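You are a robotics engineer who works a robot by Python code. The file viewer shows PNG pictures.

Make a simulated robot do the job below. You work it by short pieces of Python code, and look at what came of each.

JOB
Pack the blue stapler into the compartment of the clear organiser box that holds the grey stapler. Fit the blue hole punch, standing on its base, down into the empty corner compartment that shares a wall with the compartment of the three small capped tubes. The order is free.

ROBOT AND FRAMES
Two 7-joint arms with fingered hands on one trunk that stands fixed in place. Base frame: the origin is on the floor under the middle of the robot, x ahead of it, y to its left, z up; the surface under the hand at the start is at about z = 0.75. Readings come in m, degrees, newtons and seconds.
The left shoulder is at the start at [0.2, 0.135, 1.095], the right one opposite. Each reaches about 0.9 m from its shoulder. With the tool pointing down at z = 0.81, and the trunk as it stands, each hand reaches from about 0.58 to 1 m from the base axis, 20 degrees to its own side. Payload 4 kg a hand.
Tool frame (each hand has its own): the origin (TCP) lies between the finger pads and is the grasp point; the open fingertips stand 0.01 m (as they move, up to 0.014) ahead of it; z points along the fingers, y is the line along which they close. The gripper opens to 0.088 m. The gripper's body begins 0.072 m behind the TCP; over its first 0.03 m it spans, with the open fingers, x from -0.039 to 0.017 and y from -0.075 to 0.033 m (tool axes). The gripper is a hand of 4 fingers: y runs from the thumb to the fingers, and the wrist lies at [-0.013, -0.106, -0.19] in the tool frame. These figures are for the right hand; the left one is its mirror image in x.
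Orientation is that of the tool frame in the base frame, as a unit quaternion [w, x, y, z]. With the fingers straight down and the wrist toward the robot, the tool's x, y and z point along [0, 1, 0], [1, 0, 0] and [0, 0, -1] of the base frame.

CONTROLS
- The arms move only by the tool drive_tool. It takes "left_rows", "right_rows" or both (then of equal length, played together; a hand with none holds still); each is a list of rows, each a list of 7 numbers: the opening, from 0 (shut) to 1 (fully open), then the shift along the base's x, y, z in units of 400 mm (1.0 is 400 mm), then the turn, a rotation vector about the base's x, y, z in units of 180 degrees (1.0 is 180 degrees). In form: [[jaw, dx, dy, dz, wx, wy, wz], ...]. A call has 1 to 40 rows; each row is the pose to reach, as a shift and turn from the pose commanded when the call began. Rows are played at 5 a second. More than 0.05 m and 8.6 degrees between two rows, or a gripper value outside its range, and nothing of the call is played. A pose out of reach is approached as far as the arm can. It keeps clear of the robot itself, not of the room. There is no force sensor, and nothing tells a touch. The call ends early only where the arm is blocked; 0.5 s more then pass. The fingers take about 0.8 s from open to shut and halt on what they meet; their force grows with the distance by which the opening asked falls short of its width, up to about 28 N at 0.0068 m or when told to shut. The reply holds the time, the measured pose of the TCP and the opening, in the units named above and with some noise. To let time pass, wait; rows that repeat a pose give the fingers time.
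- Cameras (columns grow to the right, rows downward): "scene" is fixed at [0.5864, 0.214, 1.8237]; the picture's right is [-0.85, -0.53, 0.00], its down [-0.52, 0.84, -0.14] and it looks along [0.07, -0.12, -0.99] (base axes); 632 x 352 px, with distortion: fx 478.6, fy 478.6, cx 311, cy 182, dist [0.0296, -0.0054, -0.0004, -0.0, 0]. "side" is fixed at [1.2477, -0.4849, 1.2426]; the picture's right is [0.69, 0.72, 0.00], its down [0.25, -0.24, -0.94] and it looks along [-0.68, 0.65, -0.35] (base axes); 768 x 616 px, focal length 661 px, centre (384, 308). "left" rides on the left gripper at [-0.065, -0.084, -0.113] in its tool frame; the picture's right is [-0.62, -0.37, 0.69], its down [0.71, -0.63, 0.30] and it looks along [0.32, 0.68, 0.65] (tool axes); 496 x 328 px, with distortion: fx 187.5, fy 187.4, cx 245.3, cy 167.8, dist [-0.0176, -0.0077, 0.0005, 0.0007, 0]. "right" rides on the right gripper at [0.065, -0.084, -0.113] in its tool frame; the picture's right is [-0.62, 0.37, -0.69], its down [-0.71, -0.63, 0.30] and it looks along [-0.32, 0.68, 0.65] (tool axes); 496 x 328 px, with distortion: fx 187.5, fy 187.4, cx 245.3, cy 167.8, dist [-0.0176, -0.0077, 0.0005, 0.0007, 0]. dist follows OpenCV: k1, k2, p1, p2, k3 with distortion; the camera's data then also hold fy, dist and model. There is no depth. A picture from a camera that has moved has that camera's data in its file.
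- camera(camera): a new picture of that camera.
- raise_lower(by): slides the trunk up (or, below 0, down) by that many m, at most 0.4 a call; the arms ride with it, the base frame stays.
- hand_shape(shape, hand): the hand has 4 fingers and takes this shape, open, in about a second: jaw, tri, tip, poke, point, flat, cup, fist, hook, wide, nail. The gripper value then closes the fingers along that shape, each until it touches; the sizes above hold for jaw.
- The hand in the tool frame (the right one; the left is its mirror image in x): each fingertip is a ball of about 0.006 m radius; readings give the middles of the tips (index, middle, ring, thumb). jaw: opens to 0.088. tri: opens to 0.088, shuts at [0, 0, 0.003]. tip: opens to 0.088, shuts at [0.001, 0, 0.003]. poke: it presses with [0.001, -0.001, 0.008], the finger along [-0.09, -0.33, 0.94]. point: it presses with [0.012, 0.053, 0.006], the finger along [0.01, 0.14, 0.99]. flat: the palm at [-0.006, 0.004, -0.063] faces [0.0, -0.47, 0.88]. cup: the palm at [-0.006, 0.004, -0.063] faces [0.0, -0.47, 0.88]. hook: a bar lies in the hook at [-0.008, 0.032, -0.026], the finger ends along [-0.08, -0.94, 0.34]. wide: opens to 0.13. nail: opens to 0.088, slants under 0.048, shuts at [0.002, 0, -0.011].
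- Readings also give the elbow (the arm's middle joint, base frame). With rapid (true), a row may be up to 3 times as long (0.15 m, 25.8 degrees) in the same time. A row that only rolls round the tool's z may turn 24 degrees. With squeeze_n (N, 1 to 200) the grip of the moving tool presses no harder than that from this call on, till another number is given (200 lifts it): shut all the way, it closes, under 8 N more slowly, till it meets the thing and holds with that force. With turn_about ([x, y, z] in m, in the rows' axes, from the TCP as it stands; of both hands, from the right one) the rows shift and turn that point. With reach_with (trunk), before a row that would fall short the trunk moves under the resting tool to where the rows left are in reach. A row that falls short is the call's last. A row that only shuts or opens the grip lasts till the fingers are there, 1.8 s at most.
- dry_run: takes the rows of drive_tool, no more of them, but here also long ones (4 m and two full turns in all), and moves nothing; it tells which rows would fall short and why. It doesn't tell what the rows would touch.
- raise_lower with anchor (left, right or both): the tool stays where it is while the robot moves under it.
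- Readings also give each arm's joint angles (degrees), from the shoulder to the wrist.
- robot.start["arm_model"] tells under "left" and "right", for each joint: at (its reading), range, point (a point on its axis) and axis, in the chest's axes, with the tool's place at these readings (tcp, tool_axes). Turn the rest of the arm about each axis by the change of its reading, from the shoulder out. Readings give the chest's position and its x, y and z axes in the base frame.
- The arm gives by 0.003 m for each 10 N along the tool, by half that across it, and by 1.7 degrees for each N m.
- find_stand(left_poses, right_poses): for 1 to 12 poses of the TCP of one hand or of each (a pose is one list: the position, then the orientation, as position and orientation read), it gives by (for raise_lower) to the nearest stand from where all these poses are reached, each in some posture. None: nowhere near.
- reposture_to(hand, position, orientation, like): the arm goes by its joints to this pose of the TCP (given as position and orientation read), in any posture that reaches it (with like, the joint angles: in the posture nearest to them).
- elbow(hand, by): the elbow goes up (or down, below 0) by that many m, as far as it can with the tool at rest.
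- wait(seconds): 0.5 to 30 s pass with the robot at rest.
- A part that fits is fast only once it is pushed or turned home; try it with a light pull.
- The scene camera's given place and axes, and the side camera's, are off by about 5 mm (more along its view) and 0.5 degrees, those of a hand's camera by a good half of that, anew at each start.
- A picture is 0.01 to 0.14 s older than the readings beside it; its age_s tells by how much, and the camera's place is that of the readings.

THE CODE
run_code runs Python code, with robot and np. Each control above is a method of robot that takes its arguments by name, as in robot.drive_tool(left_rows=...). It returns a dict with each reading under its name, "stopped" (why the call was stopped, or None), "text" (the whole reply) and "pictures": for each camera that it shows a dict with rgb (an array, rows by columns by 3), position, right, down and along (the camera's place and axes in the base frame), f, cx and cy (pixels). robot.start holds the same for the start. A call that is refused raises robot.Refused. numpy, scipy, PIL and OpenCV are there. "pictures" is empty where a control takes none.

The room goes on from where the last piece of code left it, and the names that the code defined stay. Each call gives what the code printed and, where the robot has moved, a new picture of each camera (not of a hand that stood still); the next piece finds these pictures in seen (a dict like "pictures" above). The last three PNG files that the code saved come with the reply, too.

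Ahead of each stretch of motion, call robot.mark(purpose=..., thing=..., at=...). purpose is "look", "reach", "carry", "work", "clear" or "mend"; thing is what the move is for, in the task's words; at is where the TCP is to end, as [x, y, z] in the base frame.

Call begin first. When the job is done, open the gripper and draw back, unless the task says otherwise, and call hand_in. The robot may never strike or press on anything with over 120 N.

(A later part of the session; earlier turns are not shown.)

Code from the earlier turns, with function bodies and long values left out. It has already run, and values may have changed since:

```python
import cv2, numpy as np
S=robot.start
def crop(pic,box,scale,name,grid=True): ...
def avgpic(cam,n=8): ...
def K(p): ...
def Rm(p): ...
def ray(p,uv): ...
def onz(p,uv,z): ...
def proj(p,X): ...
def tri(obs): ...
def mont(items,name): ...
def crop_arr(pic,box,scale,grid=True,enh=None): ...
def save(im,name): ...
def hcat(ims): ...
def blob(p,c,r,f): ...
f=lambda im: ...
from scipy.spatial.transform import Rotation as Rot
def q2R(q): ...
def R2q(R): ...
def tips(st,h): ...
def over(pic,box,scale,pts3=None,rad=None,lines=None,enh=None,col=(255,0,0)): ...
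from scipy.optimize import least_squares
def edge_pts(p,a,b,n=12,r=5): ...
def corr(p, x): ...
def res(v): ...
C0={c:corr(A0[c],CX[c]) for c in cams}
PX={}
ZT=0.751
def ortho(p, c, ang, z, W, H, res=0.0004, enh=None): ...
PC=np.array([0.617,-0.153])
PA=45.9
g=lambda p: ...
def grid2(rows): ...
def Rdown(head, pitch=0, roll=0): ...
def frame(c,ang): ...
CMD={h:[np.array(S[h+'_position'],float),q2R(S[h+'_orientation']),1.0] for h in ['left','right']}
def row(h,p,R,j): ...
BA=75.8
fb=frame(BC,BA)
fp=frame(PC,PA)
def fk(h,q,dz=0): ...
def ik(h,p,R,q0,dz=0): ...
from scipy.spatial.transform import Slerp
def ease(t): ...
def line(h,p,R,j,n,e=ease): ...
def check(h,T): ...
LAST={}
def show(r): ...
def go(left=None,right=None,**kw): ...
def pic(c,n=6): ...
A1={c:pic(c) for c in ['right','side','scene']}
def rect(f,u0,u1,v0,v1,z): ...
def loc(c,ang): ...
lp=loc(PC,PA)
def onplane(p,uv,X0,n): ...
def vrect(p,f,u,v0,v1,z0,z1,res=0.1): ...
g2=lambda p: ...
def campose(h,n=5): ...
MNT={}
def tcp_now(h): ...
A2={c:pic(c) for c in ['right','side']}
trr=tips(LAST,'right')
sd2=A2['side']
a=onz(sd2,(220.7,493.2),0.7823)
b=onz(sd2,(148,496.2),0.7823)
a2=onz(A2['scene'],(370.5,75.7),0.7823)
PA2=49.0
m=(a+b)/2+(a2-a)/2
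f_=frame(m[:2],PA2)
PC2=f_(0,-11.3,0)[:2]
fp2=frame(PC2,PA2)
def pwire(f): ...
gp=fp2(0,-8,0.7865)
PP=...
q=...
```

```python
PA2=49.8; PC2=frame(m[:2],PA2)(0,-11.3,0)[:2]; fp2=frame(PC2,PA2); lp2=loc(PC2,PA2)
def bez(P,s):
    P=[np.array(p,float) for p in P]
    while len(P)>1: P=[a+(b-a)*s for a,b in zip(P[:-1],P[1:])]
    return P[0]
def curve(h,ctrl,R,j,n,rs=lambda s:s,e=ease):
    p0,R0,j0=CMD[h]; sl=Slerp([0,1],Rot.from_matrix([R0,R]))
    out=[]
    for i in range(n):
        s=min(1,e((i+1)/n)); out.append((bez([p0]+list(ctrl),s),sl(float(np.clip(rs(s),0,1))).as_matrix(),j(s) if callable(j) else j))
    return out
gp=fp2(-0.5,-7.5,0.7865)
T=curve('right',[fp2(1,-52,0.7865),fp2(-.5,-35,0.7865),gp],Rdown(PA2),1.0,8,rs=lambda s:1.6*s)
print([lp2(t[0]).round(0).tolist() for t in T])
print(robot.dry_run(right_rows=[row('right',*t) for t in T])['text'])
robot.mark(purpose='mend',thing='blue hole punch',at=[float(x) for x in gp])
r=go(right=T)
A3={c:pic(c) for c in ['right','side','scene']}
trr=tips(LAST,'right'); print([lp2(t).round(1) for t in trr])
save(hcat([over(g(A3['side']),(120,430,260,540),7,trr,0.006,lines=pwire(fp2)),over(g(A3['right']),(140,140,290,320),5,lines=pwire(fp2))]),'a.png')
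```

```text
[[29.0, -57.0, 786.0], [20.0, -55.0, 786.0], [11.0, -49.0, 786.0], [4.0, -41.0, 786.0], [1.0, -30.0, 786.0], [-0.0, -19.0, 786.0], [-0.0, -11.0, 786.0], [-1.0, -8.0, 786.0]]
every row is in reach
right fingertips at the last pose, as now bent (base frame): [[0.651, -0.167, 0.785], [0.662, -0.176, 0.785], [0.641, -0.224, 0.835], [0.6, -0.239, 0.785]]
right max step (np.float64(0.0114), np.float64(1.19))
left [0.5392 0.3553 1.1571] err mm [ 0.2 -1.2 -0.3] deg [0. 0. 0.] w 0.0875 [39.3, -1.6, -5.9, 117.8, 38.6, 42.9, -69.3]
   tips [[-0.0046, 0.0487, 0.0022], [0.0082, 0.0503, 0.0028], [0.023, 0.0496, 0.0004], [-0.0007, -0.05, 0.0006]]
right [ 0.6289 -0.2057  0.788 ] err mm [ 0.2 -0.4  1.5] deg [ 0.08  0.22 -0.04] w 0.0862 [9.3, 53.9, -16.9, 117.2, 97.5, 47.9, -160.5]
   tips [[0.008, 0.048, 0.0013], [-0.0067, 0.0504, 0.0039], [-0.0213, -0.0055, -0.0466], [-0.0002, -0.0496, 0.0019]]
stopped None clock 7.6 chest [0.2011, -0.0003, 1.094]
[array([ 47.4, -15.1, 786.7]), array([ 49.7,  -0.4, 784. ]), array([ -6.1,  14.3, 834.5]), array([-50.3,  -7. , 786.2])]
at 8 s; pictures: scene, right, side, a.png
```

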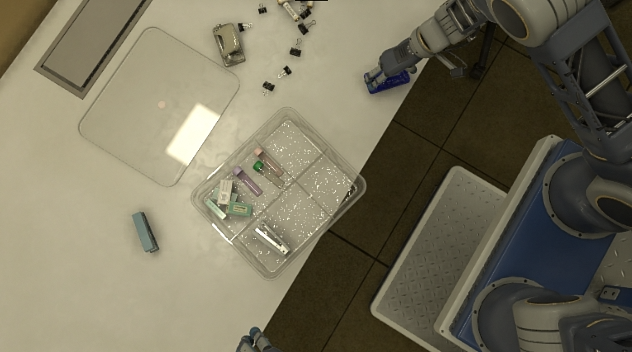

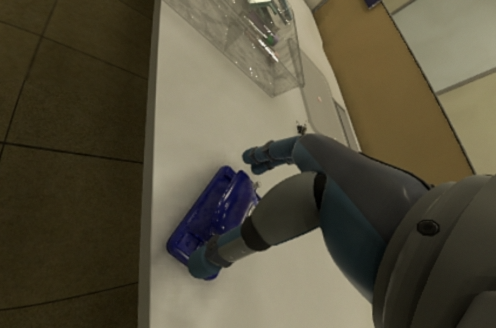

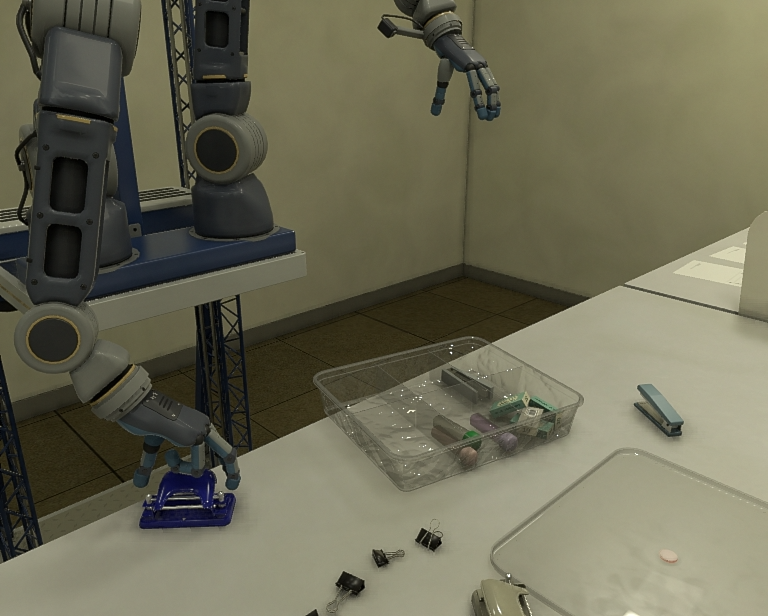

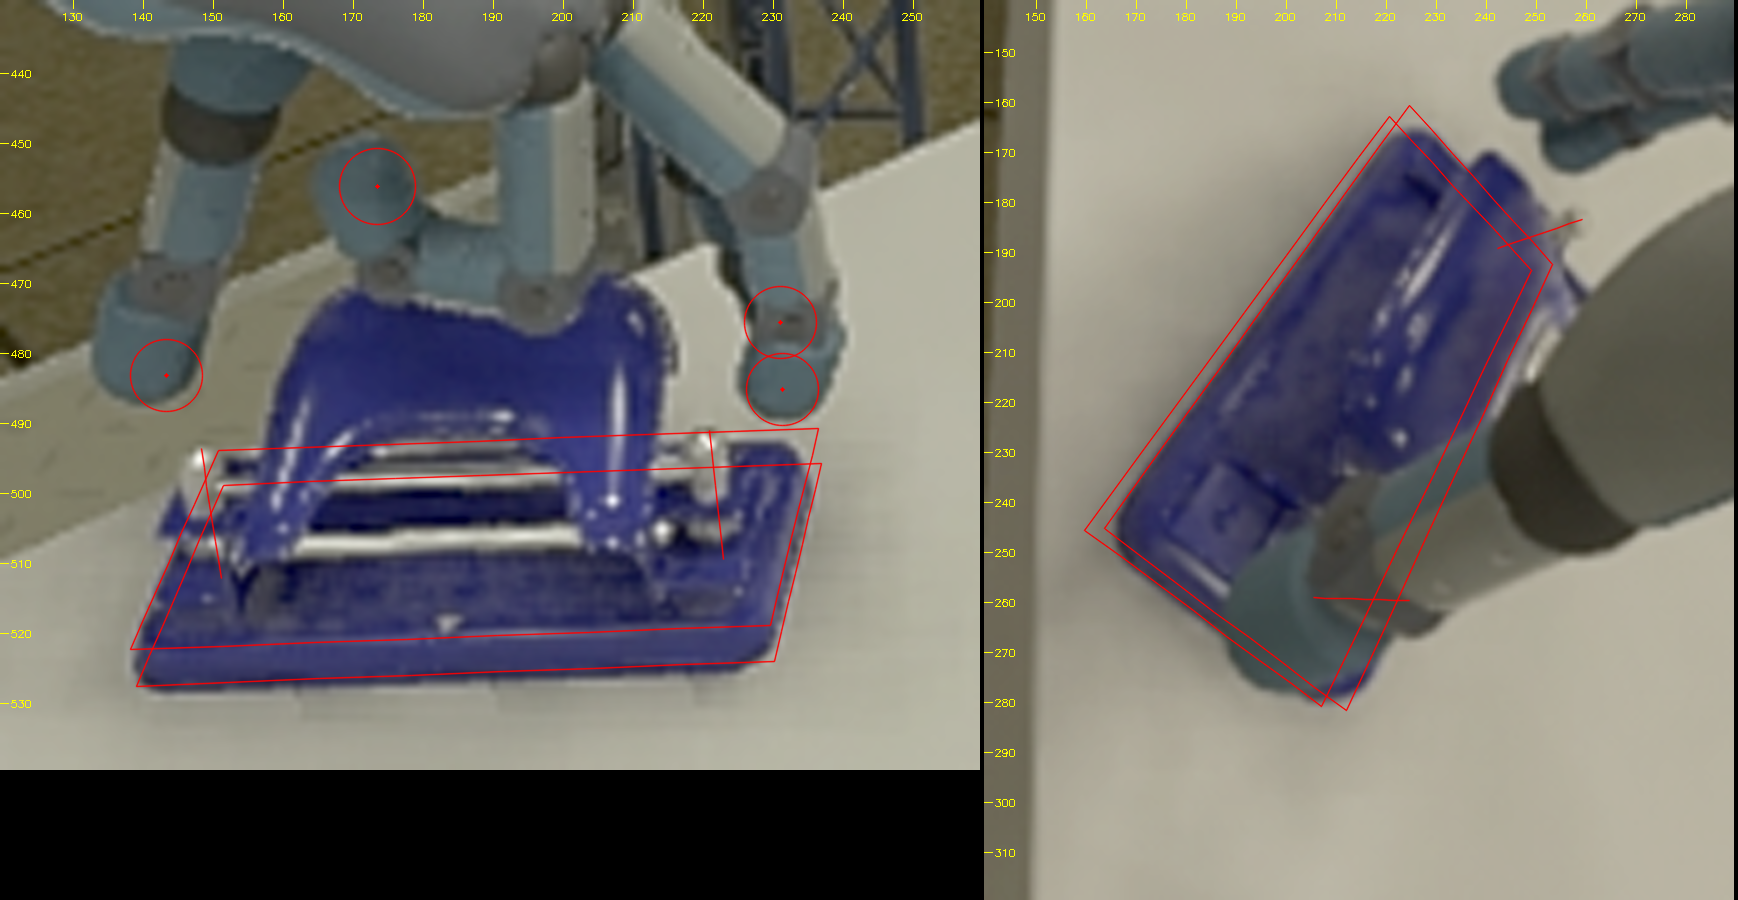

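```python
gp=fp2(-0.5,-7.5,0.785)
robot.mark(purpose='reach',thing='blue hole punch',at=[float(x) for x in gp])
R_=Rdown(PA2)
r=go(right=[(gp,R_,0.84),(gp,R_,0.0)],squeeze_n=16)
A4={c:pic(c) for c in ['right','side','scene']}
trr=tips(LAST,'right'); print([lp2(t).round(1) for t in trr])
save(hcat([over(g(A4['side']),(120,430,260,540),7,trr,0.006,lines=pwire(fp2)),over(g(A4['right']),(140,140,290,320),5,lines=pwire(fp2))]),'a.png')
```

```text
right max step (np.float64(0.0015), np.float64(0.0))
left [0.5392 0.3553 1.1571] err mm [ 0.2 -1.2 -0.3] deg [0. 0. 0.] w 0.0875 [39.3, -1.6, -5.9, 117.8, 38.6, 42.9, -69.3]
   tips [[-0.0046, 0.0487, 0.0022], [0.0082, 0.0503, 0.0028], [0.023, 0.0496, 0.0004], [-0.0007, -0.05, 0.0006]]
right [ 0.6294 -0.2055  0.7869] err mm [ 0.7 -0.2  1.9] deg [-0.07  0.15 -0.15] w 0.0493 [9.3, 54.1, -16.8, 117.3, 97.9, 47.8, -160.9]
   tips [[0.0076, 0.026, 0.0036], [-0.0083, 0.0378, 0.0025], [-0.021, -0.0059, -0.0501], [-0.0004, -0.0314, 0.0027]]
stopped None clock 9.5 chest [0.2011, -0.0003, 1.094]
[array([ 25.8, -14.4, 783.2]), array([ 37.6,   1.5, 784.3]), array([ -6. ,  14.2, 837. ]), array([-31.6,  -6.6, 784.3])]
at 9 s; pictures: scene, right, side, a.png
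```

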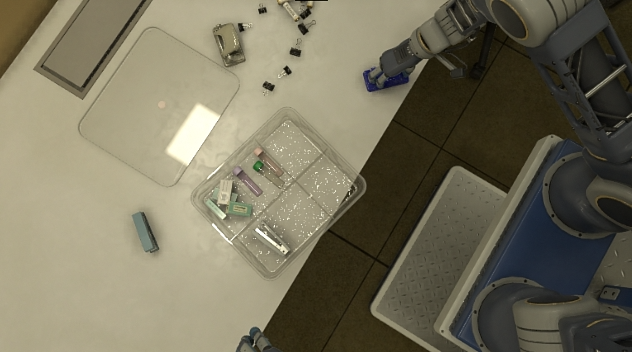

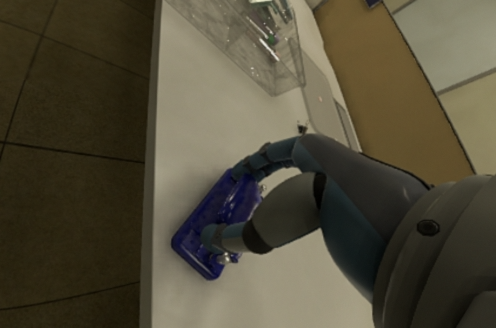

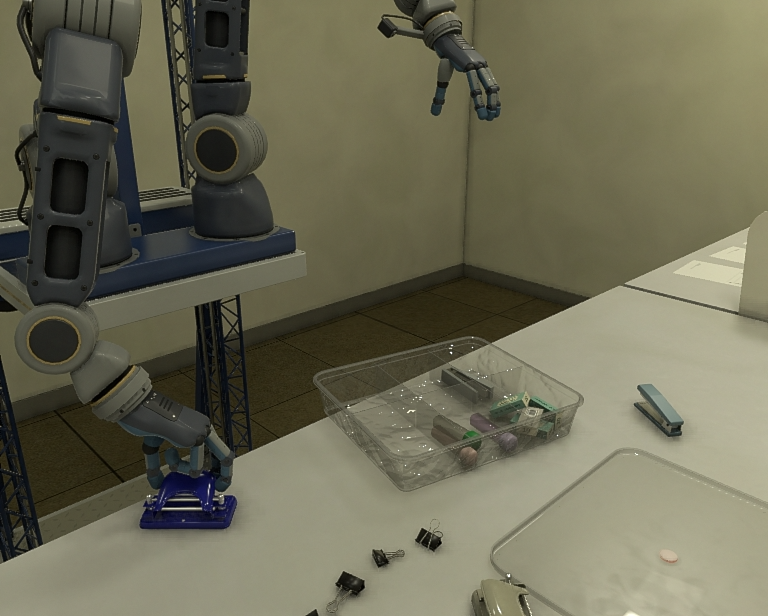

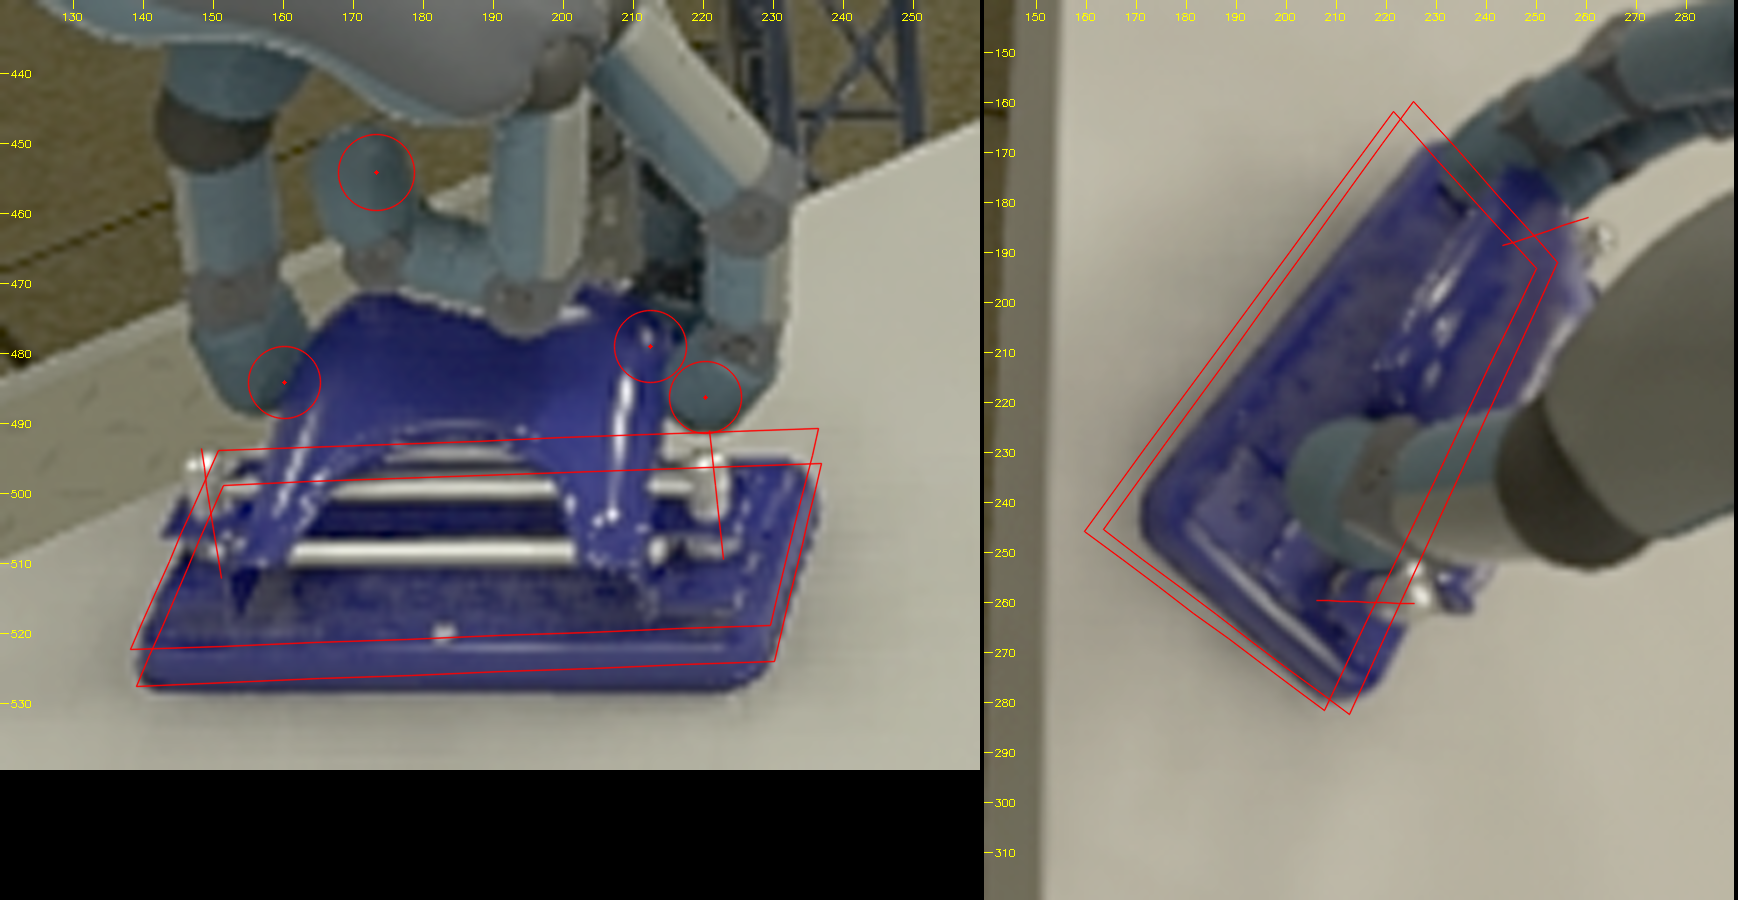

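```python
sd4=A4['side']
a=onz(sd4,(220.8,496.3),0.7823); b=onz(sd4,(148.2,497.2),0.7823)
print(lp2(a),lp2(b),np.degrees(np.arctan2(*(a-b)[[1,0]])))
print(lp2(tri([(sd4,np.array([220.8,496.3])),(A4['right'],np.array([263,187.]))])[0]),lp2(tri([(sd4,np.array([148.2,497.2])),(A4['right'],np.array([226.5,258.5]))])[0]))
gg=lambda p:dict(p,rgb=(255*np.clip(p['rgb']/150.,0,1)**0.6).astype(np.uint8))
save(hcat([crop_arr(gg(A4['right']),(165,145,285,290),8),crop_arr(gg(A4['scene']),(355,50,425,105),10)]),'a.png')
save(crop_arr(gg(sd4),(130,440,245,535),11),'b.png')
```

```text
[ 40.7185  17.3566 782.3   ] [-39.632   14.1453 782.3   ] 47.511307687837714
[ 41.0055  17.8599 782.824 ] [-38.6423  13.6431 782.3405]
at 9 s; pictures: a.png, b.png
```

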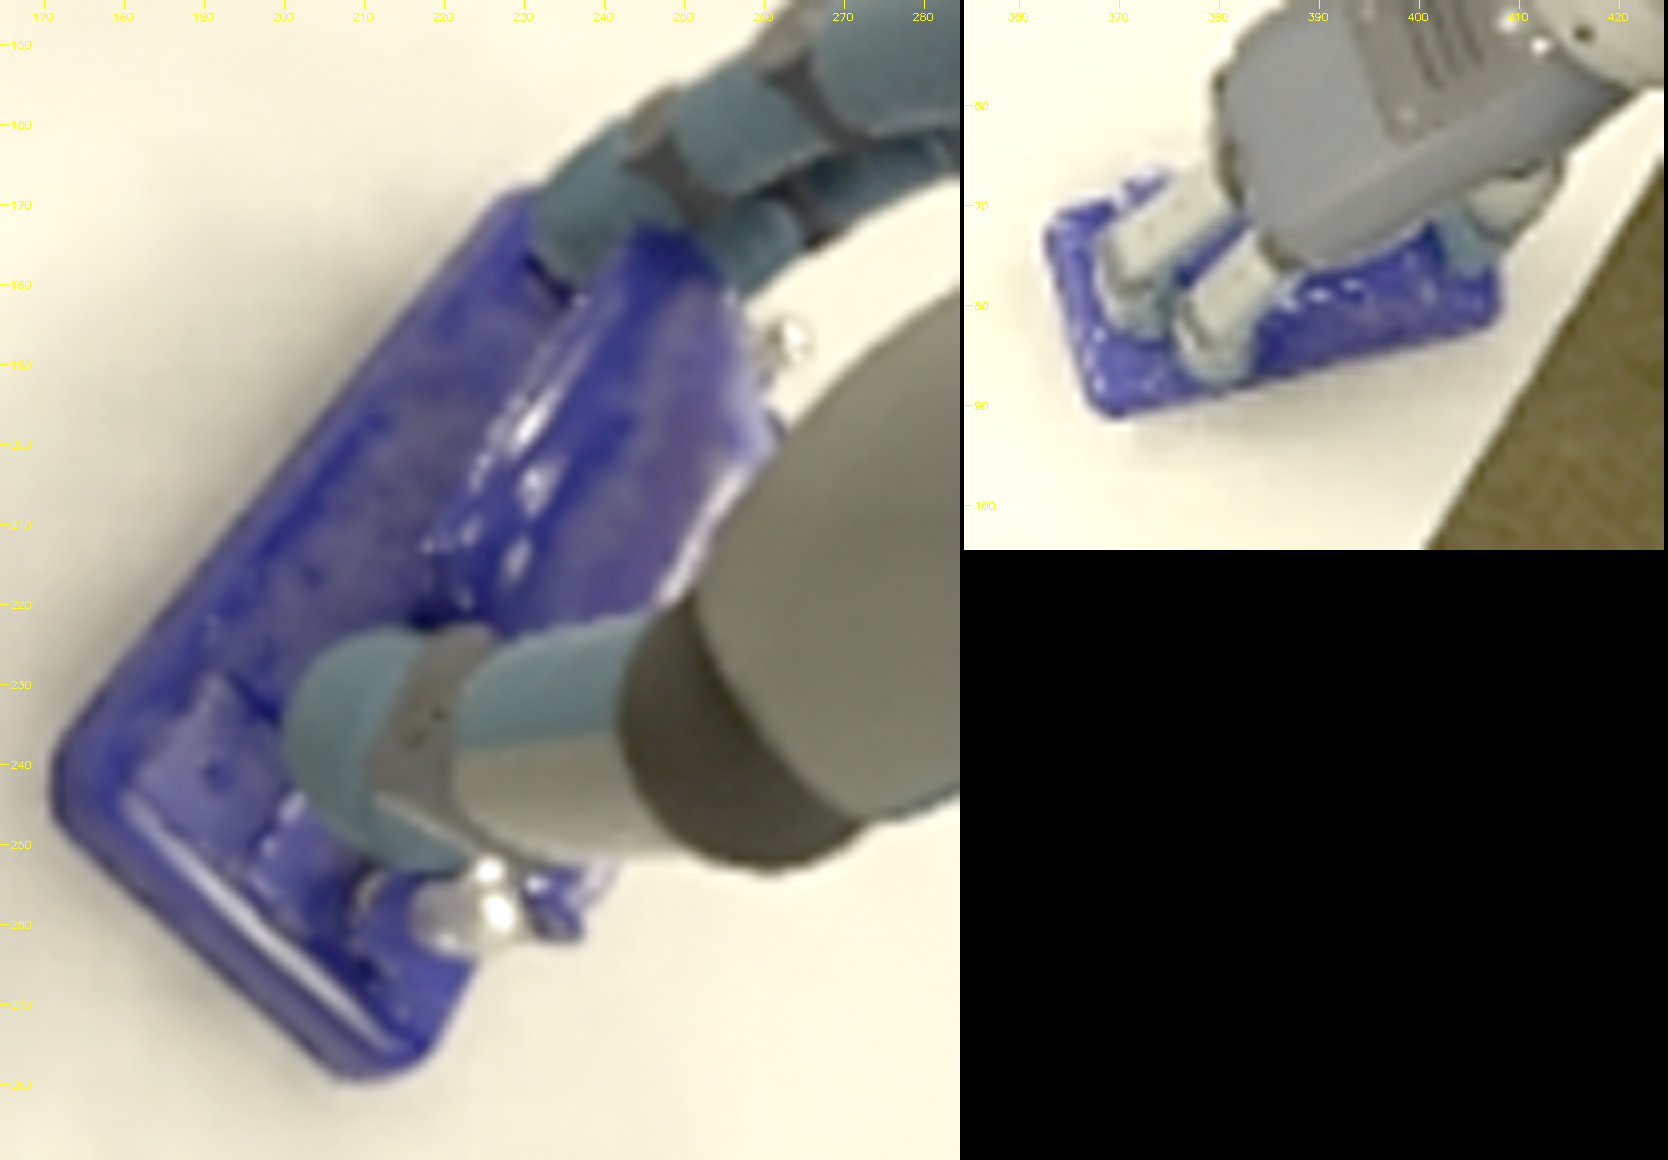

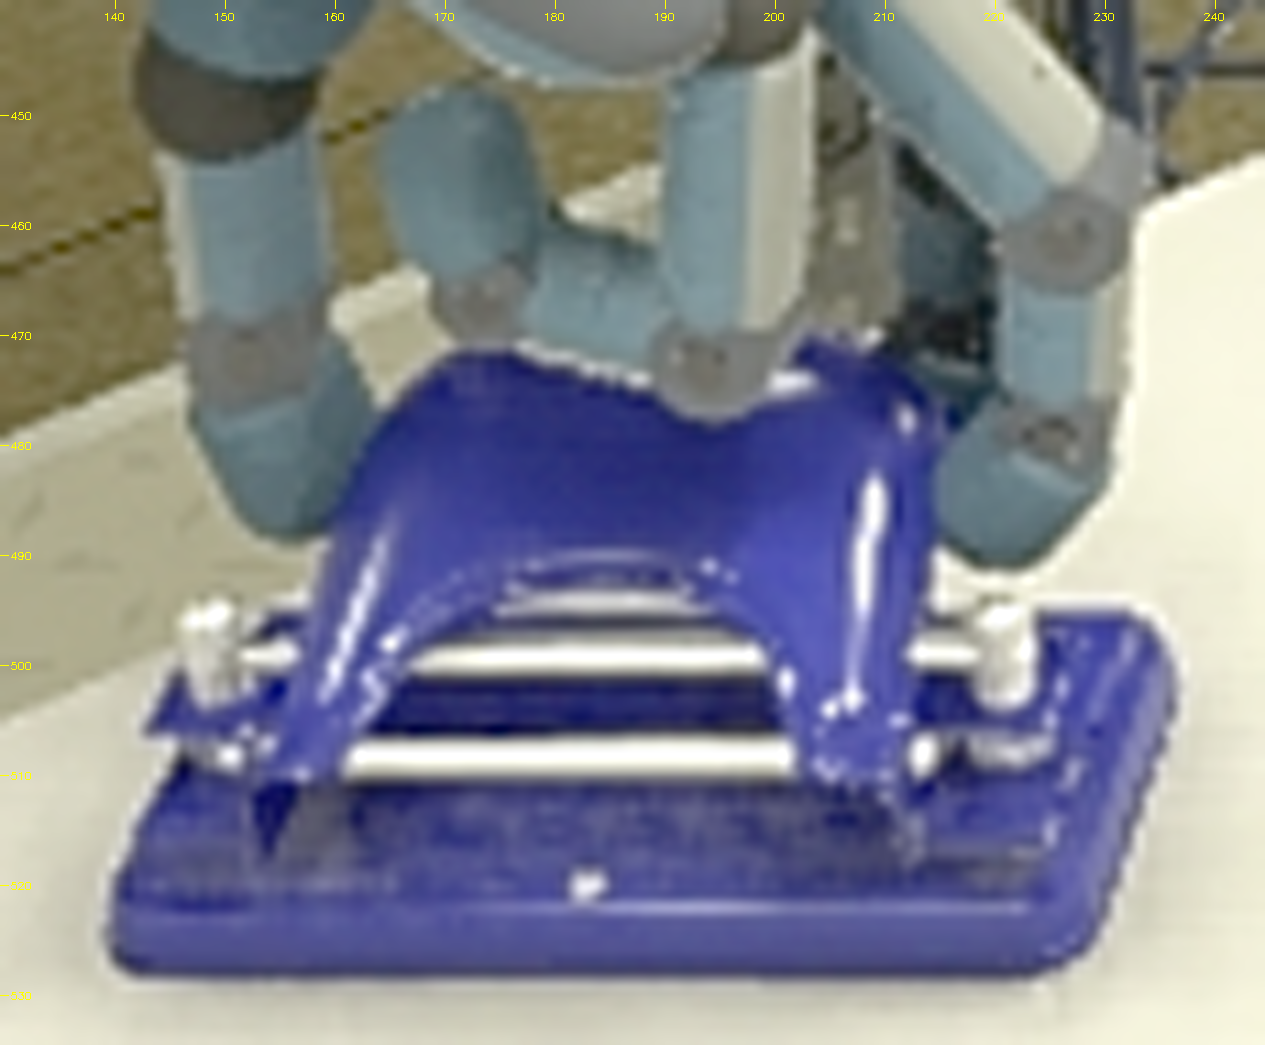

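```python
robot.mark(purpose='carry',thing='blue hole punch',at=[float(x) for x in fb(-83,58,0.788)])
r=go(right=line('right',gp+[0,0,0.03],R_,0.0,4))
A5={c:pic(c) for c in ['right','side','scene']}
save(hcat([crop_arr(gg(A4['right']),(165,145,285,290),6),crop_arr(gg(A5['right']),(165,145,285,290),6)]),'a.png')
save(crop_arr(gg(A5['side']),(125,415,245,535),9),'b.png')
```

```text
right max step (np.float64(0.0106), np.float64(0.0))
left [0.5392 0.3553 1.1572] err mm [ 0.2 -1.2 -0.2] deg [0. 0. 0.] w 0.0875 [39.3, -1.6, -5.9, 117.8, 38.6, 42.9, -69.3]
   tips [[-0.0046, 0.0487, 0.0022], [0.0082, 0.0503, 0.0028], [0.023, 0.0496, 0.0004], [-0.0007, -0.05, 0.0006]]
right [ 0.6297 -0.2057  0.8154] err mm [ 1.  -0.4  0.4] deg [ 0.08  0.22 -0.04] w 0.0464 [8.7, 49.5, -17.8, 118.8, 94.0, 47.7, -156.8]
   tips [[0.0064, 0.0223, 0.0034], [-0.0077, 0.0377, 0.0026], [-0.0204, -0.0038, -0.0552], [0.0016, -0.0303, 0.0031]]
stopped None clock 10.6 chest [0.2011, -0.0003, 1.094]
at 11 s; pictures: scene, right, side, a.png, b.png
```

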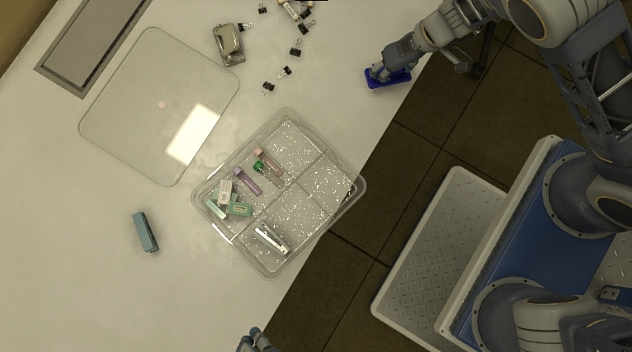

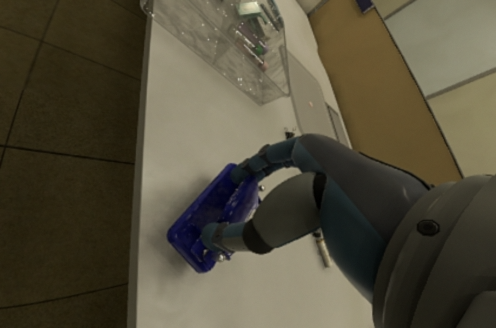

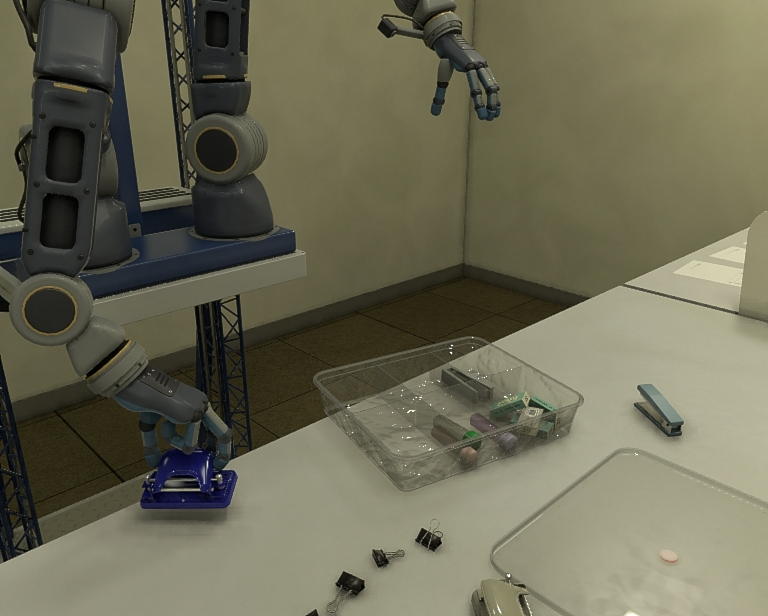

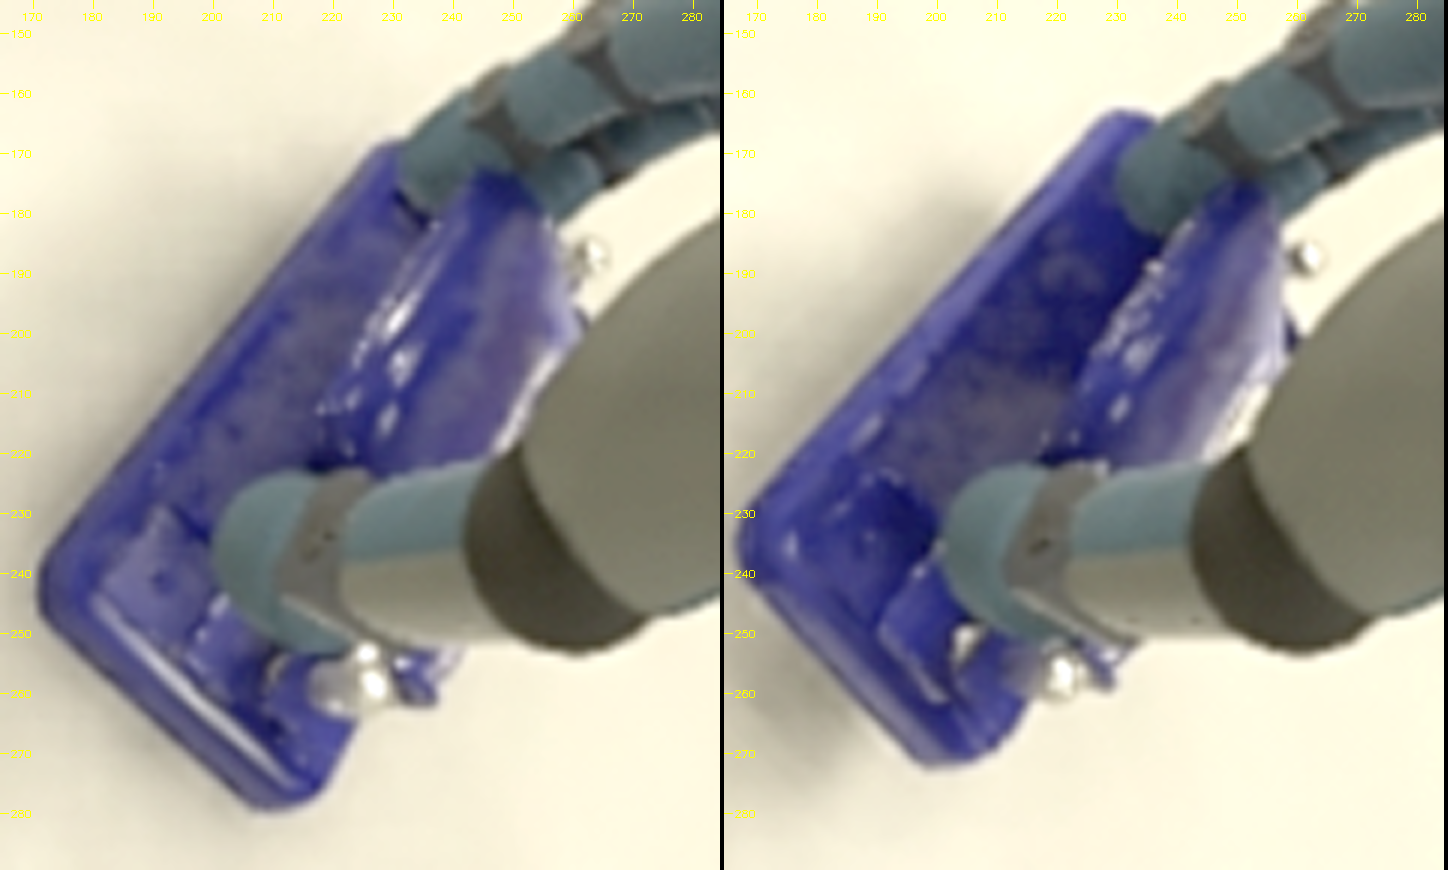

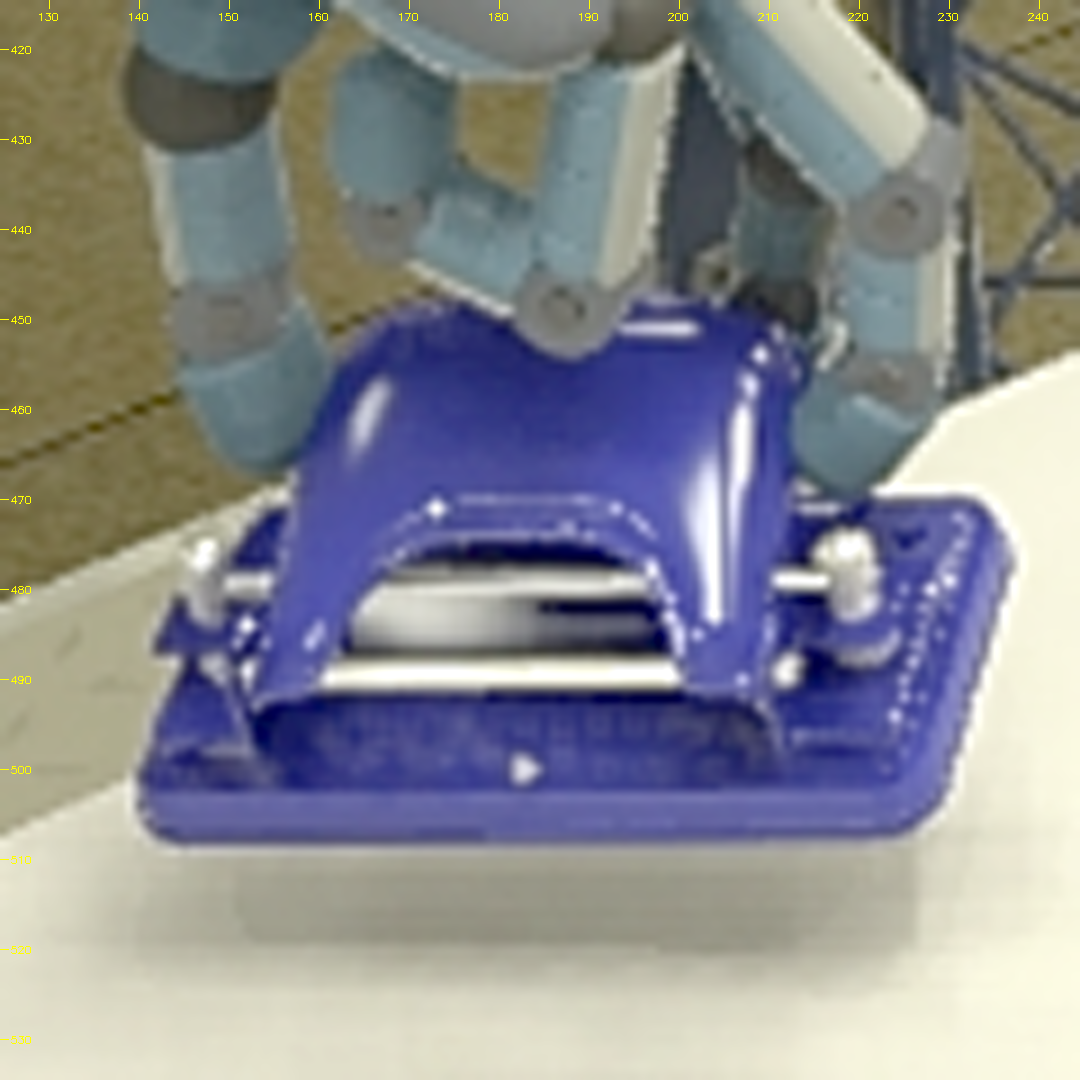

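```python
# punch model in its own frame: X=u, Y=-v, Z up from its underside (m)
def rr(a,v0,v1,r,z,n=5):
    P=[]
    for cx,cy,a0 in [(a-r,-v0-r,0),(-a+r,-v0-r,90),(-a+r,-v1+r,180),(a-r,-v1+r,270)]:
        for t in np.linspace(0,90,n): P.append([cx+r*np.cos(np.radians(a0+t)),cy+r*np.sin(np.radians(a0+t)),z])
    return np.array(P+[P[0]])/1000
PB=[rr(49.5,-22,27.5,6,1),rr(49.5,-22,27.5,6,6.5)]
pinL=np.array([[40,-11.3,31.3],[-40,-11.3,31.3]])/1000
mk=lp2(onz(A3['side'],(183.7,518.6),0.7605)); print('mark',mk)
markL=np.array([mk[0],-mk[1],9.5])/1000
def bluemask(p):
    im=p['rgb'].astype(float); return im[...,2]-0.5*(im[...,0]+im[...,1])
from scipy.spatial import ConvexHull
def sil_dist(p,W,uvs):
    uv=proj(p,W); hl=ConvexHull(uv); eq=hl.equations
    return np.array([(eq[:,:2]@u+eq[:,2]).max() for u in np.array(uvs,float)])
def fit_punch(ptobs,silobs,R0,t0):
    M=np.vstack(PB)
    def f(x):
        R=Rot.from_rotvec(x[3:]).as_matrix()@R0; t=t0+x[:3]; r=[]
        for p,L,u in ptobs: r.append(proj(p,R@L+t)[0]-u)
        for p,us in silobs: r.append(sil_dist(p,M@R.T+t,us))
        r.append(x[:3]/0.05); r.append(x[3:]/1.0)
        return np.concatenate(r)
    o=least_squares(f,np.zeros(6),x_scale=[.001]*3+[.02]*3,loss='soft_l1')
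    return Rot.from_rotvec(o.x[3:]).as_matrix()@R0,t0+o.x[:3],o.fun[:-6].round(1)
def Rz(a): return Rot.from_euler('z',a,degrees=True).as_matrix()
def pw(R,t): return [P@R.T+t for P in PB]+[[R@(q*[1,1,0.3])+t,R@q+t] for q in pinL]
Rp4,tp4,e=fit_punch([(sd4,pinL[0],(220.8,496.3)),(sd4,pinL[1],(148.2,497.2)),(sd4,markL,(183,520)),(A4['right'],pinL[0],(263,187)),(A4['right'],pinL[1],(226.5,258.5))],
   [(sd4,[(150,528.4),(215,528.2),(232,519),(140,520)]),(A4['right'],[(220,175),(180,225.5),(180,257),(200,274.5)])],Rz(47.5),fp2(0.5,4.4,ZT))
print(Rot.from_matrix(Rp4).as_euler('ZYX',degrees=True),tp4,e)
s5=A5['side'];r5=A5['right']
Rp5,tp5,e=fit_punch([(s5,pinL[0],(219,476.3)),(s5,pinL[1],(147.3,477.2)),(s5,markL,(182.7,499.8)),(r5,pinL[0],(262,187.2)),(r5,pinL[1],(221,257.5))],
   [(s5,[(150,508.4),(215,507.4),(233.5,490),(142,494)]),(r5,[(220,170),(180,216),(174,247),(191,266)])],Rz(47.5),fp2(0.5,4.4,ZT+.03))
print(Rot.from_matrix(Rp5).as_euler('ZYX',degrees=True),tp5,e)
for t in tips(LAST,'right'): print((Rp5.T@(t-tp5)*1000).round(1))
save(hcat([over(gg(r5),(160,145,285,290),6,lines=pw(Rp5,tp5)),over(gg(s5),(125,415,245,535),7,lines=pw(Rp5,tp5))]),'a.png')
```

```text
mark [ -0.546   25.5277 760.5   ]
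[46.7695  0.3256  1.7456] [ 0.638  -0.2108  0.7516] [ 0.1  0.   0.7 -0.9  0.1  0.7 -0.7  0.2 -0.5  1.9  0.4  0.2  0.6  0.4  0.   0.3  0.5  0.4]
[45.0768 -1.4619 10.6747] [ 0.6363 -0.2058  0.7801] [ 0.4 -0.2  0.1 -0.5  0.3  0.5 -1.1  0.7 -0.1  0.5  1.1  0.5 -0.2  1.1  0.7  0.2 -0.4  0.3]
[17.9 18.6 28.5]
[34.4  6.1 31.1]
[-4.4  1.  92. ]
[-34.1  10.   31.8]
at 11 s; pictures: a.png
```

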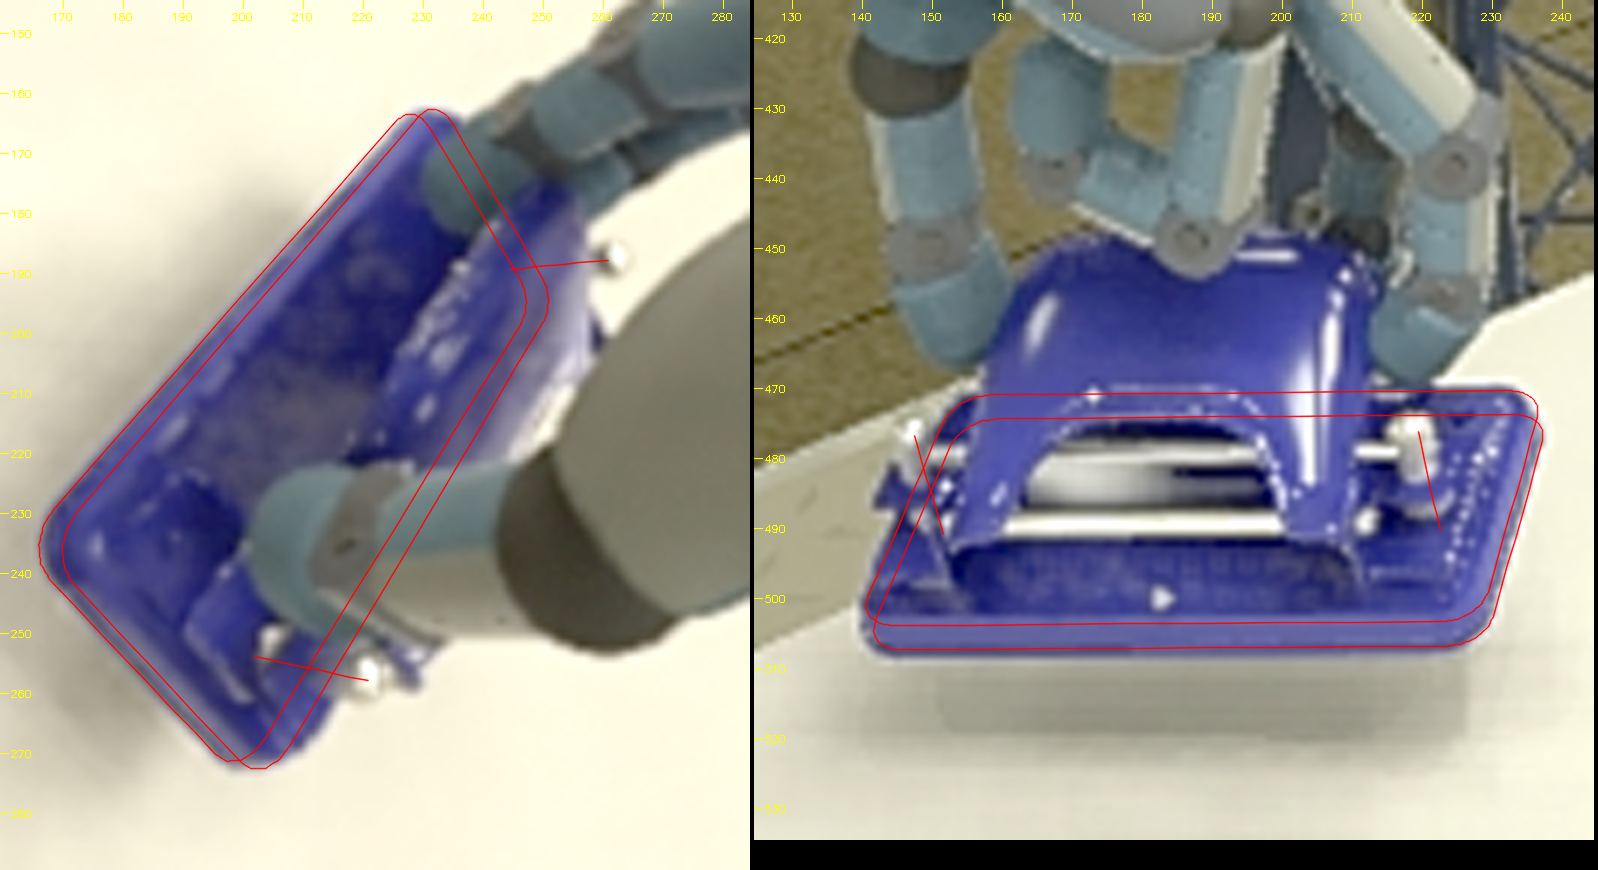

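```python
def boxwire(fb,zf=0.7525,zd=0.803):
    def rrb(a,b,r,z):
        P=[]
        for cu,cv,a0 in [(a-r,b-r,0),(-a+r,b-r,90),(-a+r,-b+r,180),(a-r,-b+r,270)]:
            for t in np.linspace(0,90,4): P.append(fb(cu+r*np.cos(np.radians(a0+t)),cv+r*np.sin(np.radians(a0+t)),z))
        return P+[P[0]]
    L=[rrb(135,113,10,zf),rrb(152,129.5,24,0.8075)]
    L.append([fb(-135,0,zf),fb(-143,0,zd),fb(143,0,zd),fb(135,0,zf),fb(-135,0,zf)])
    for u in (-47,49): L.append([fb(u,-113,zf),fb(u,-121,zd),fb(u,121,zd),fb(u,113,zf),fb(u,-113,zf)])
    return L
BW=boxwire(fb)
save(hcat([over(C0['scene'],(180,95,375,290),5,lines=BW,enh=(90,220)),over(C0['right'],(0,0,170,215),4,lines=BW,enh=(60,200))]),'a.png')
save(over(C0['side'],(305,325,595,500),5,lines=BW,enh=(30,180)),'b.png')
save(hcat([over(C0['left'],(300,30,496,200),5,lines=BW,enh=(60,190)),over(A1['right'],(125,0,300,140),5,lines=BW,enh=(40,170))]),'c.png')
```

```text
at 11 s; pictures: a.png, b.png, c.png
```

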